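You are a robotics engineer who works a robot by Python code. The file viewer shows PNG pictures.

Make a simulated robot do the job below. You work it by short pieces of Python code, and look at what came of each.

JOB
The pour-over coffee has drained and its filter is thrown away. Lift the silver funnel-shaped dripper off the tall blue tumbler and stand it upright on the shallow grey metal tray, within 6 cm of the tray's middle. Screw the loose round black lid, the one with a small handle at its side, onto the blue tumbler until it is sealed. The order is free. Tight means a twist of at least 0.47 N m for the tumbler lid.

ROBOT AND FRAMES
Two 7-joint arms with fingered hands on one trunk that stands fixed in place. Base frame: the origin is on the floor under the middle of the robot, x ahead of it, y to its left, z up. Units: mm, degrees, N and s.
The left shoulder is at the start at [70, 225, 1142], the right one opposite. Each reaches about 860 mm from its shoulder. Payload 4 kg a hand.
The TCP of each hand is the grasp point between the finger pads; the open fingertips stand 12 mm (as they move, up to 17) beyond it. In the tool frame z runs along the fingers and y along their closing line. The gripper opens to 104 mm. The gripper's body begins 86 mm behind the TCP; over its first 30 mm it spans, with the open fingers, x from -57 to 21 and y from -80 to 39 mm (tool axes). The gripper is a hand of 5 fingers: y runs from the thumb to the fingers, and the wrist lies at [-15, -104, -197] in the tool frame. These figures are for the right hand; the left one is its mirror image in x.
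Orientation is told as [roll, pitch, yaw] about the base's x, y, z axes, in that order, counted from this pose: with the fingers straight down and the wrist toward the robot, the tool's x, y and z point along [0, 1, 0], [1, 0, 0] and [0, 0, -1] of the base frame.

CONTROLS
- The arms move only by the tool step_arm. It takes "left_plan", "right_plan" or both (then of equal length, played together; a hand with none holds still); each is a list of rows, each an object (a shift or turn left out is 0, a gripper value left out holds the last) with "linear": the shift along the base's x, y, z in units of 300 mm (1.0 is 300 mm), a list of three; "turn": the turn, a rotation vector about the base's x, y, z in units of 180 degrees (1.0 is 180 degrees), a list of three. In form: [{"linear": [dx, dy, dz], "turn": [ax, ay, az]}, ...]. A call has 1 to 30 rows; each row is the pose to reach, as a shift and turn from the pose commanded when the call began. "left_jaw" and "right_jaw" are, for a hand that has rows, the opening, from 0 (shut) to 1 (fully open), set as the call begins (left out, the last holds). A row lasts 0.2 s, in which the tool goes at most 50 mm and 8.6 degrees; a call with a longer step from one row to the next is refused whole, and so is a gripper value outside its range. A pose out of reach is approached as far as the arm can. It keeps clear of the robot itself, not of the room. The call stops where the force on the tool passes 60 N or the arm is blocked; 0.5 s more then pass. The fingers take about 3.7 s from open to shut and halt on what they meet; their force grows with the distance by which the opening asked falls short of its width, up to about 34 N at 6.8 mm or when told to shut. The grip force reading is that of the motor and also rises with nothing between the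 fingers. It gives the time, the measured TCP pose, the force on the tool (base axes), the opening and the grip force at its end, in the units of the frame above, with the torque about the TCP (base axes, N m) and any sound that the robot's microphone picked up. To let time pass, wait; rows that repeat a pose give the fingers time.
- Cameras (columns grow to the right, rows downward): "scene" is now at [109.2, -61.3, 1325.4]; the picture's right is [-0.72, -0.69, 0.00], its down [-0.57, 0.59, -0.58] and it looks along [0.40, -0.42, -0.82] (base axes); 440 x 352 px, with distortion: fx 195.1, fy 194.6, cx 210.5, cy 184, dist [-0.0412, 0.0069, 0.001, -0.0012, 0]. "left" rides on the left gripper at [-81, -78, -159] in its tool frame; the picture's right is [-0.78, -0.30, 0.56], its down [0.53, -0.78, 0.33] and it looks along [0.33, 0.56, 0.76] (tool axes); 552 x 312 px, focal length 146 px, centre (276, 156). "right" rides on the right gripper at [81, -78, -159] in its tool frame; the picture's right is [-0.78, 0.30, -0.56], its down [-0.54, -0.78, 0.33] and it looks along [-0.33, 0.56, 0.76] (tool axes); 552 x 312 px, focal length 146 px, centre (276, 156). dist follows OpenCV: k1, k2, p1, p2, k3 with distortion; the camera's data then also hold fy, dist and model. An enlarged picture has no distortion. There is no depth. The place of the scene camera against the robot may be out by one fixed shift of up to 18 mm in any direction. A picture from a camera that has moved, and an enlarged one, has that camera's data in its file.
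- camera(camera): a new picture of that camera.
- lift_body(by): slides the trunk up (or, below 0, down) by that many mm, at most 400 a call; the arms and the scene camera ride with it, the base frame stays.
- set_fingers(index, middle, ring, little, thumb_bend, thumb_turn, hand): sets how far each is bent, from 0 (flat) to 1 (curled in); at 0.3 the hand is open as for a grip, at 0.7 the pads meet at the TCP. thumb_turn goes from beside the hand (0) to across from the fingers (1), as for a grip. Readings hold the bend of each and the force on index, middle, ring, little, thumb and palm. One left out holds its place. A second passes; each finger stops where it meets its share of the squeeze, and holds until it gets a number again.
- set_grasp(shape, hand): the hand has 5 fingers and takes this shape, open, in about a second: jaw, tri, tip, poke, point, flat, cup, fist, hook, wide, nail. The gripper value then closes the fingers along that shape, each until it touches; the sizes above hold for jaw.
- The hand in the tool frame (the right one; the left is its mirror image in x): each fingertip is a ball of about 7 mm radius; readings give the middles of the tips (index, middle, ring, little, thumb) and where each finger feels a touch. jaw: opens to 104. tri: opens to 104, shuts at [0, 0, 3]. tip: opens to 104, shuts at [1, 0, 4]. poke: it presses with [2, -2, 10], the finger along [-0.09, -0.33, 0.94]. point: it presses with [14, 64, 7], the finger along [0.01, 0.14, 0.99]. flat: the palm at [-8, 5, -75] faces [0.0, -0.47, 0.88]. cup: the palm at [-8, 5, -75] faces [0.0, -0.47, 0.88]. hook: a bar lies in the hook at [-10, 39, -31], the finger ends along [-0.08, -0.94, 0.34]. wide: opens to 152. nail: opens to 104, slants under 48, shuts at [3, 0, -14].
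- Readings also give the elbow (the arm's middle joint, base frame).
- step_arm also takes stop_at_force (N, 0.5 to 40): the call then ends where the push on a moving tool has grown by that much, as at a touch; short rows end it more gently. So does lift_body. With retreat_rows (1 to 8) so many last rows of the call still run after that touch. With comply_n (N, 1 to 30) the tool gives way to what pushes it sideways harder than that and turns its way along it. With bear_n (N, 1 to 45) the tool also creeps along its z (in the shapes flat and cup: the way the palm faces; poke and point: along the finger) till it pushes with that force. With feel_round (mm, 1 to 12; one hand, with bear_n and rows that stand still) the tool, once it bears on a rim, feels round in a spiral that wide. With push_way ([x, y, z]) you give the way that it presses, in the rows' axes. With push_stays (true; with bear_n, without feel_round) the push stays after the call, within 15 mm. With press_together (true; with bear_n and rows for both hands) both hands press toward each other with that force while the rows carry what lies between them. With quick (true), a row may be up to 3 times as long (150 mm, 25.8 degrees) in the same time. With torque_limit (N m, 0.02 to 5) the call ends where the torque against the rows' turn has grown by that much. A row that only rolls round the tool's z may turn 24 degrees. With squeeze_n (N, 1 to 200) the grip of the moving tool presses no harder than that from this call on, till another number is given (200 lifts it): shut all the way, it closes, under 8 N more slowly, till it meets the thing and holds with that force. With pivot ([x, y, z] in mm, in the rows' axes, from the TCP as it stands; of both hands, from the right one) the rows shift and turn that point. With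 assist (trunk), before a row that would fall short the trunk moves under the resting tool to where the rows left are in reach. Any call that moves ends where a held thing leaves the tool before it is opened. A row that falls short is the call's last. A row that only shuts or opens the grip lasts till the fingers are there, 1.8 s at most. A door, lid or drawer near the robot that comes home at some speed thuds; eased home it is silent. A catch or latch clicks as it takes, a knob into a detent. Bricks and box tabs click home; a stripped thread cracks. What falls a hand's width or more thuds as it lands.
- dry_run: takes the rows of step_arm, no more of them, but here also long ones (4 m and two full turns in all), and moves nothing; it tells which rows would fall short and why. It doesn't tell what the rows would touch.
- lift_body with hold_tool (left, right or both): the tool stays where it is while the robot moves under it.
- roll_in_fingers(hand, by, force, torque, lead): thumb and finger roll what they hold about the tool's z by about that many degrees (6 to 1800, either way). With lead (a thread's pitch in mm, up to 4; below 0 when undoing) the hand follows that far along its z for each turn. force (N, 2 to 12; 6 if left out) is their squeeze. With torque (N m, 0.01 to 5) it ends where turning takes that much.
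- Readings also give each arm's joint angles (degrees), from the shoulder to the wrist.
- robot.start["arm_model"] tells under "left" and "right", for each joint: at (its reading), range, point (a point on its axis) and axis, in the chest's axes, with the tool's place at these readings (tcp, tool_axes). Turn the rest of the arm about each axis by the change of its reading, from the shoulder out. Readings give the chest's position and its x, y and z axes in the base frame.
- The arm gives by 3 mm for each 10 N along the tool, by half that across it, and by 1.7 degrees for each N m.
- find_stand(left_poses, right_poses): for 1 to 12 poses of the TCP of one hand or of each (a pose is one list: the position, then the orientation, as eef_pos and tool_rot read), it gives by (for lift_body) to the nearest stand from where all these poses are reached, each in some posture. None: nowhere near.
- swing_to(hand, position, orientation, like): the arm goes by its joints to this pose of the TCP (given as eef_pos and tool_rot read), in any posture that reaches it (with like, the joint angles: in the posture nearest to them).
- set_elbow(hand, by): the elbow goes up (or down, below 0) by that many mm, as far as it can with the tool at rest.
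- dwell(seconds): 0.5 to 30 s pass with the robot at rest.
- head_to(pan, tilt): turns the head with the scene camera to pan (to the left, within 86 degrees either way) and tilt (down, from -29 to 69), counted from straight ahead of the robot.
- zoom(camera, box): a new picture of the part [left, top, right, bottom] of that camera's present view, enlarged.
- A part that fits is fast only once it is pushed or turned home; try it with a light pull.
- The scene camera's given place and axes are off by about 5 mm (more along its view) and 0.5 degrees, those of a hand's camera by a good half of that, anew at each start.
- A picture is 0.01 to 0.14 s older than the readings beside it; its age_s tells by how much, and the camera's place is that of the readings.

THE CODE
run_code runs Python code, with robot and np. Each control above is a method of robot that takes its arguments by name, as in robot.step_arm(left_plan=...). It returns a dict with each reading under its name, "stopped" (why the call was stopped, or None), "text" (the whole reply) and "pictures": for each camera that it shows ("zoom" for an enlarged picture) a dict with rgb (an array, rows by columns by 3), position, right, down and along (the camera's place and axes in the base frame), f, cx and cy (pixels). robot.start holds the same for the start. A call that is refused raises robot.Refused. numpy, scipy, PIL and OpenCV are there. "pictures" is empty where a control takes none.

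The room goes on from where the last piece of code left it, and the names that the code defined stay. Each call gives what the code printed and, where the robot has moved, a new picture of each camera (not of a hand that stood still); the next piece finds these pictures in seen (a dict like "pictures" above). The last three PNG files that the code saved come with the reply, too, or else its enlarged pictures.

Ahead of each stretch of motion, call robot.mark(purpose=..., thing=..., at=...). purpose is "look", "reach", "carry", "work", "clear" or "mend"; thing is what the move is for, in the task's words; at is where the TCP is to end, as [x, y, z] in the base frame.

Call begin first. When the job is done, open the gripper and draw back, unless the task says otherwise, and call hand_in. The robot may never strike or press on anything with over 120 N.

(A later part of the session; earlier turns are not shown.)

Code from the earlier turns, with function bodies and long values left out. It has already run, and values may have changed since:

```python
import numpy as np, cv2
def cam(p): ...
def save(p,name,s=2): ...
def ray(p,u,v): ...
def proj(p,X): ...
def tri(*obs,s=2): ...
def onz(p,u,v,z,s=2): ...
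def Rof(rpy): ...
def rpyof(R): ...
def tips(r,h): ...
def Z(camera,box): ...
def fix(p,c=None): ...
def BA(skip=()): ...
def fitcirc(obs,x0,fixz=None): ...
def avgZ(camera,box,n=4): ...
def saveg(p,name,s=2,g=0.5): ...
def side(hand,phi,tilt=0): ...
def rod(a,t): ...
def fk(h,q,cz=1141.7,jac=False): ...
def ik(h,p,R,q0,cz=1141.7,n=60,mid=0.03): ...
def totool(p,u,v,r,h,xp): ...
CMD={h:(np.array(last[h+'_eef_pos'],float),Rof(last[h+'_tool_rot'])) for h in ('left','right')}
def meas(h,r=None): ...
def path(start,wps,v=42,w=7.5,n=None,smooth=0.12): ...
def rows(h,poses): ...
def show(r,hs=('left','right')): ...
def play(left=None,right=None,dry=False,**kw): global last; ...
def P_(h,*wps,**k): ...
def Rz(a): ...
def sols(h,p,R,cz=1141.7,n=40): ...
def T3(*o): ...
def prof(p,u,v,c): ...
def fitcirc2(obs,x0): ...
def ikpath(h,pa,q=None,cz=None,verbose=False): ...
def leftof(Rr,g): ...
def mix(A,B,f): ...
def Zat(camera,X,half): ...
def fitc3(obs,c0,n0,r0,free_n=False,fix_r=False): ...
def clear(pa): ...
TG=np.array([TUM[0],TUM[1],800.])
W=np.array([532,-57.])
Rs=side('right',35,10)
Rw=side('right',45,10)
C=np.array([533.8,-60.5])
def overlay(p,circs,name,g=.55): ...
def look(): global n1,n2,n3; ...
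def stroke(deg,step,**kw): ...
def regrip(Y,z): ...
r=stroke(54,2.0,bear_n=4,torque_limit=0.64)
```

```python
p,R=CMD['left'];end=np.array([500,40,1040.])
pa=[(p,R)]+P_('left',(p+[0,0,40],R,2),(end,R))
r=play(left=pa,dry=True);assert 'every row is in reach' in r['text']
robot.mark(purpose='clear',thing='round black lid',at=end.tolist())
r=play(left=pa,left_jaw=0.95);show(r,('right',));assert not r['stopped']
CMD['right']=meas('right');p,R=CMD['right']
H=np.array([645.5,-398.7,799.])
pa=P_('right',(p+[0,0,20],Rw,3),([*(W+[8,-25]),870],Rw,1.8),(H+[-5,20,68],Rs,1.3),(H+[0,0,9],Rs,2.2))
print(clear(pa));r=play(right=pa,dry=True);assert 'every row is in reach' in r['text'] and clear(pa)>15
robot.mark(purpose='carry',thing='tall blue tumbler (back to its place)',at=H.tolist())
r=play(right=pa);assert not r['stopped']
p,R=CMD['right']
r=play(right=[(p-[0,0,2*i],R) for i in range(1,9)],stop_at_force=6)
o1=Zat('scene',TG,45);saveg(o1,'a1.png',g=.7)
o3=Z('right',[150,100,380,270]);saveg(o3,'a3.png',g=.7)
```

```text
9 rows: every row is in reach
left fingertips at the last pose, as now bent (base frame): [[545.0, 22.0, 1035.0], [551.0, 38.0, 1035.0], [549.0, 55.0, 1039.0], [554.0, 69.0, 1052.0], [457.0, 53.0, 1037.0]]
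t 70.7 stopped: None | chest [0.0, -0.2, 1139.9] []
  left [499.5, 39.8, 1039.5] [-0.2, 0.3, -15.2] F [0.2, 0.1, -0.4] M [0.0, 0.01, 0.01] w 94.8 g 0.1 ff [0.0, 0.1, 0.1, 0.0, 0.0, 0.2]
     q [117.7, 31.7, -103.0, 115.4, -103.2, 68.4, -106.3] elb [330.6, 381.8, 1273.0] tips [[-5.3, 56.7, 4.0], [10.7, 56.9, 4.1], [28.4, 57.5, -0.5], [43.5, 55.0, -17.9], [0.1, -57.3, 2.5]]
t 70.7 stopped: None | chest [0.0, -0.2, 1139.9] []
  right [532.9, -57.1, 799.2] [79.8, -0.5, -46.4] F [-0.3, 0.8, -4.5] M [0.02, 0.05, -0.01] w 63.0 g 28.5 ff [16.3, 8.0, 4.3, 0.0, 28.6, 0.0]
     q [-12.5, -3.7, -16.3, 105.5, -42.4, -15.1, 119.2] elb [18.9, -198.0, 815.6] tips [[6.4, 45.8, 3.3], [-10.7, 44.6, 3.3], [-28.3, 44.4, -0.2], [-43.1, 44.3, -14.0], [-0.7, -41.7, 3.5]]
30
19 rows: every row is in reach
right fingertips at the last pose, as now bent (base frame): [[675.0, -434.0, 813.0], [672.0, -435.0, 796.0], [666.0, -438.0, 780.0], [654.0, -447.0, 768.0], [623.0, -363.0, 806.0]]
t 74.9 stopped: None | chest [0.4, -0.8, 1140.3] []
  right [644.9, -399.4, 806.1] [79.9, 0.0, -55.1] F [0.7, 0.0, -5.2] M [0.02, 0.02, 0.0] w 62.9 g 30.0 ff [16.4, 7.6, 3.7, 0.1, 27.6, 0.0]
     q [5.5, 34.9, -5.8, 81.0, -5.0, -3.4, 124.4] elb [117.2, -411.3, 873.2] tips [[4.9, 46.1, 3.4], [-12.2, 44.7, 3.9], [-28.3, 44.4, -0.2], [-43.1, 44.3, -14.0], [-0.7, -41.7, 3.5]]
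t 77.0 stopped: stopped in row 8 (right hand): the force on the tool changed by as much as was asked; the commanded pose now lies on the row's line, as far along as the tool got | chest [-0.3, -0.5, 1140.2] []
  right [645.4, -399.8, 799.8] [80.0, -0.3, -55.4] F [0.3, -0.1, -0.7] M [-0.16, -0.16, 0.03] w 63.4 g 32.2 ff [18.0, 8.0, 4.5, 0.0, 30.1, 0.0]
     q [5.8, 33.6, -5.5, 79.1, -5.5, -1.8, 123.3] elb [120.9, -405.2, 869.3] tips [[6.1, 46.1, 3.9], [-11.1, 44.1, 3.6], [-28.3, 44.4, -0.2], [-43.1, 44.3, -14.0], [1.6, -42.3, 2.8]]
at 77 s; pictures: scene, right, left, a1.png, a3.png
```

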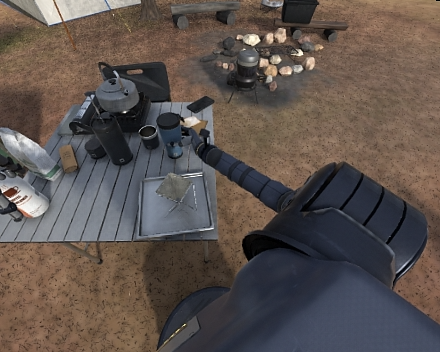

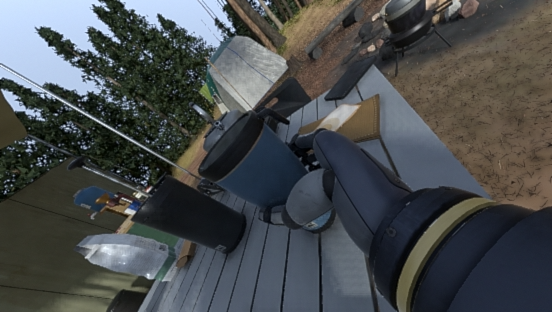

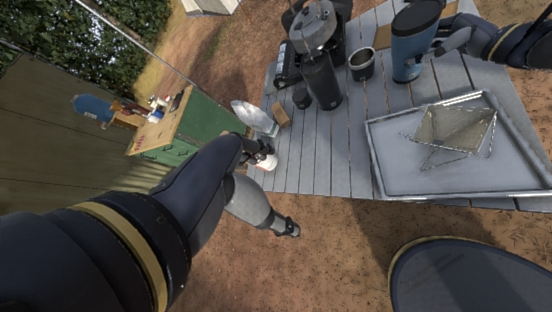

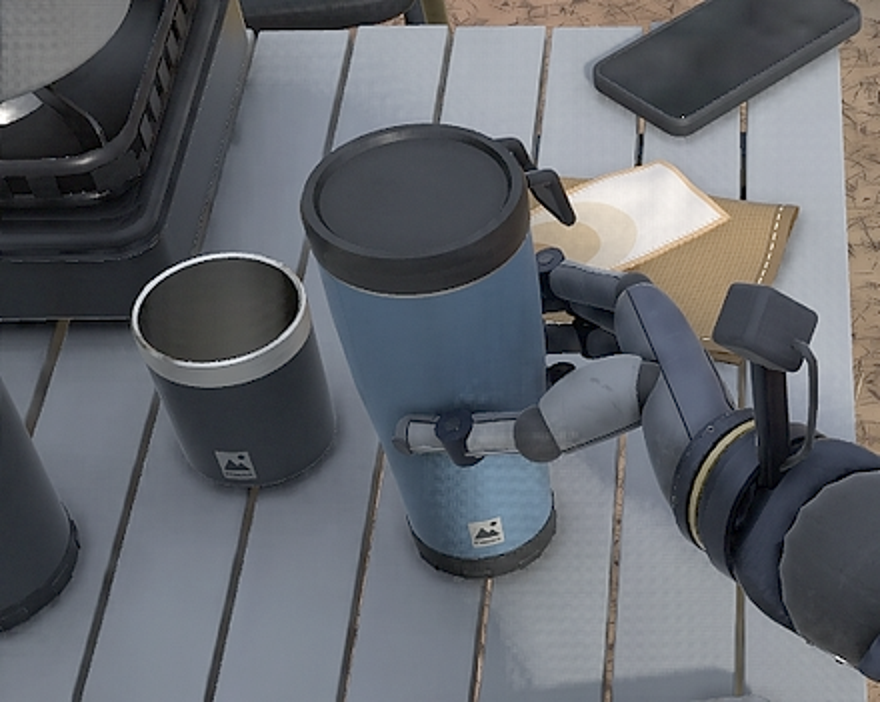

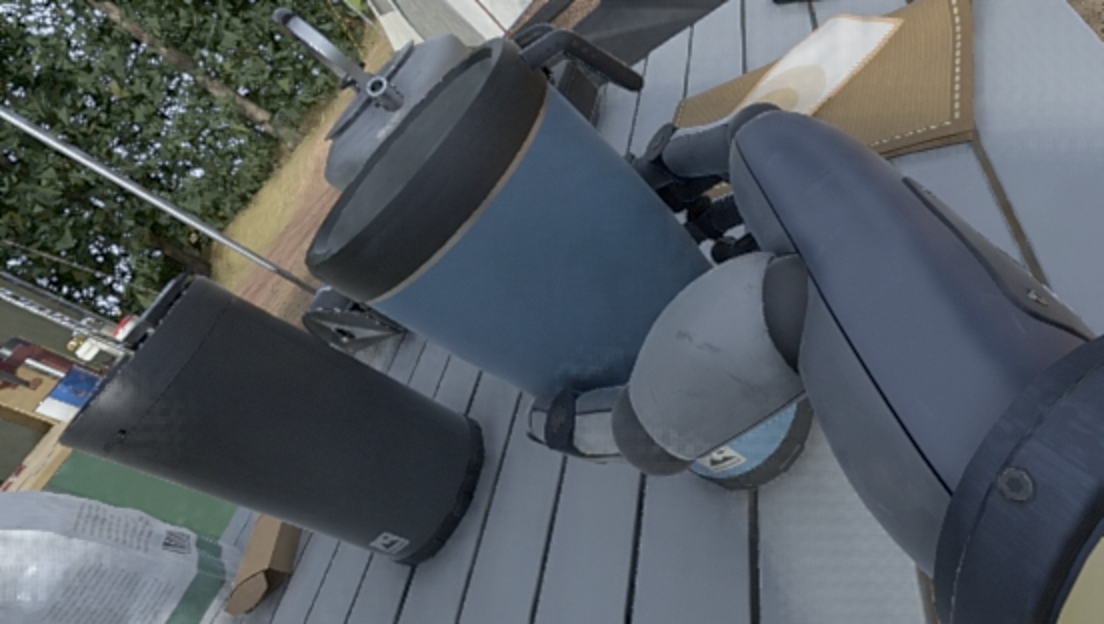

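```python
p,R=CMD['right'];end=p-R[:,2]*130+[0,-35,90]
pa=[(p,R)]+P_('right',(p-R[:,2]*85,R,1.8),(end,R))
print(clear(pa));r=play(right=pa,dry=True);assert 'every row is in reach' in r['text']
robot.mark(purpose='clear',thing='tall blue tumbler',at=end.tolist())
r=play(right=pa,right_jaw=1.0)
o1=Z('scene',[0,55,240,247]);saveg(o1,'a1.png',g=.8)
o2=Zat('left',[560,-320,780],85);saveg(o2,'a2.png',g=.7)
o3=Zat('right',[647,-400,850],70);saveg(o3,'a3.png',g=.6)
```

```text
68
10 rows: every row is in reach
right fingertips at the last pose, as now bent (base frame): [[570.0, -542.0, 916.0], [567.0, -542.0, 900.0], [561.0, -546.0, 884.0], [548.0, -554.0, 871.0], [518.0, -470.0, 911.0]]
t 81.4 stopped: None | chest [-0.4, -0.4, 1140.3] []
  right [539.1, -507.2, 909.8] [79.9, -0.3, -55.2] F [0.2, -0.5, -0.2] M [0.01, 0.01, 0.04] w 98.0 g 0.1 ff [0.0, 0.0, 0.0, 0.0, 0.0, 0.1]
     q [-26.0, 57.5, 17.1, 98.5, 10.4, -1.1, 132.9] elb [11.7, -506.6, 976.4] tips [[5.1, 57.1, 2.8], [-12.5, 58.8, 4.1], [-26.6, 60.8, 0.1], [-42.9, 54.3, -17.2], [0.1, -60.3, 1.2]]
at 83 s; pictures: scene, right, a1.png, a2.png, a3.png
```

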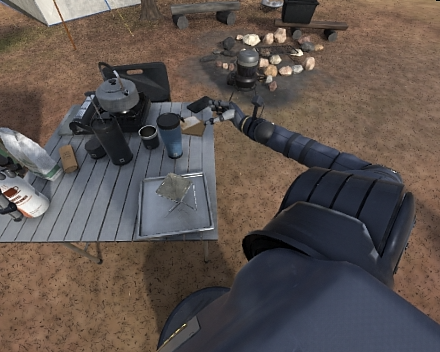

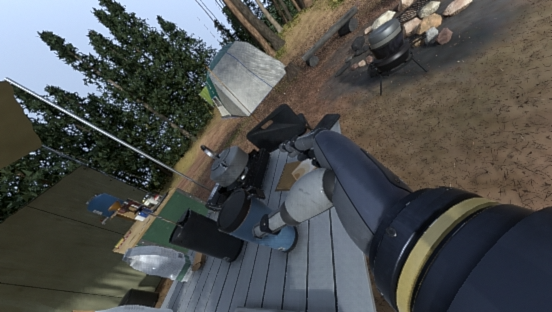

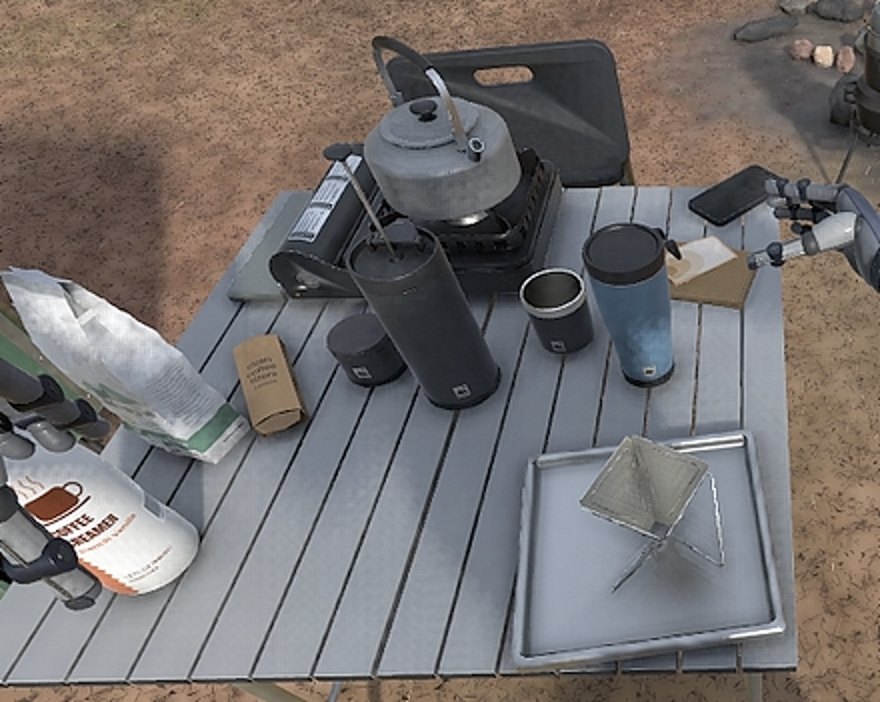

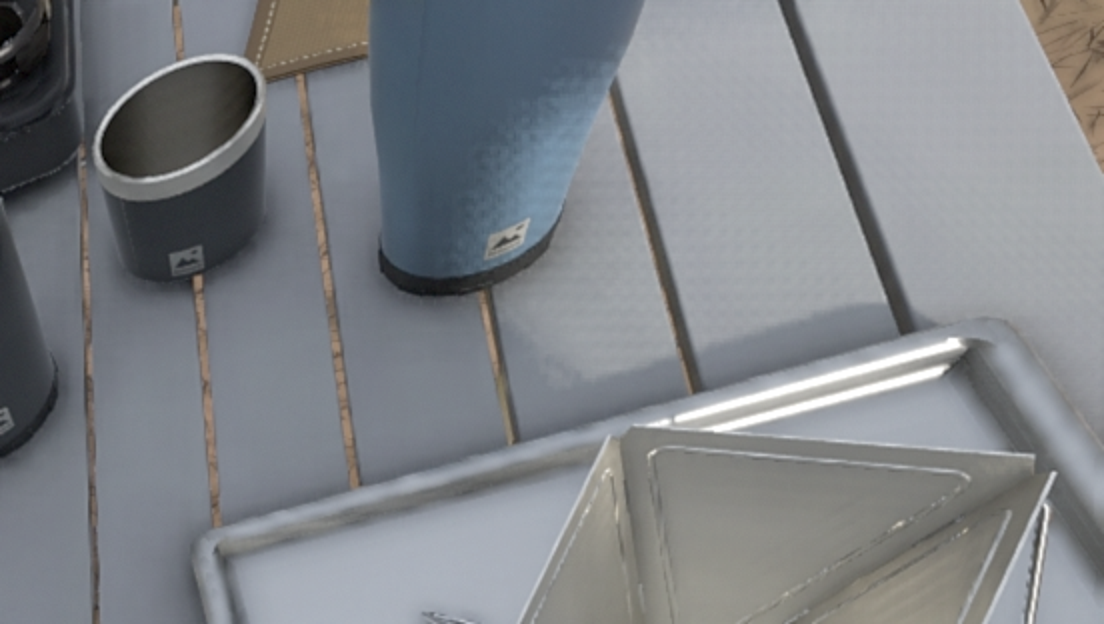

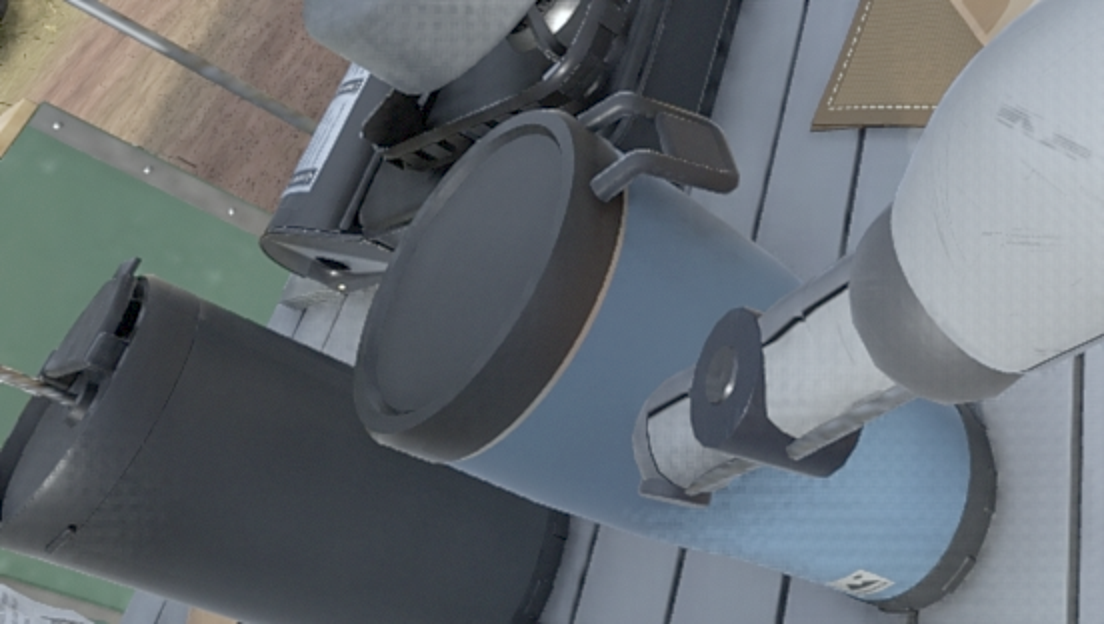

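Request:
hand_in()

```text
Handed in.
```

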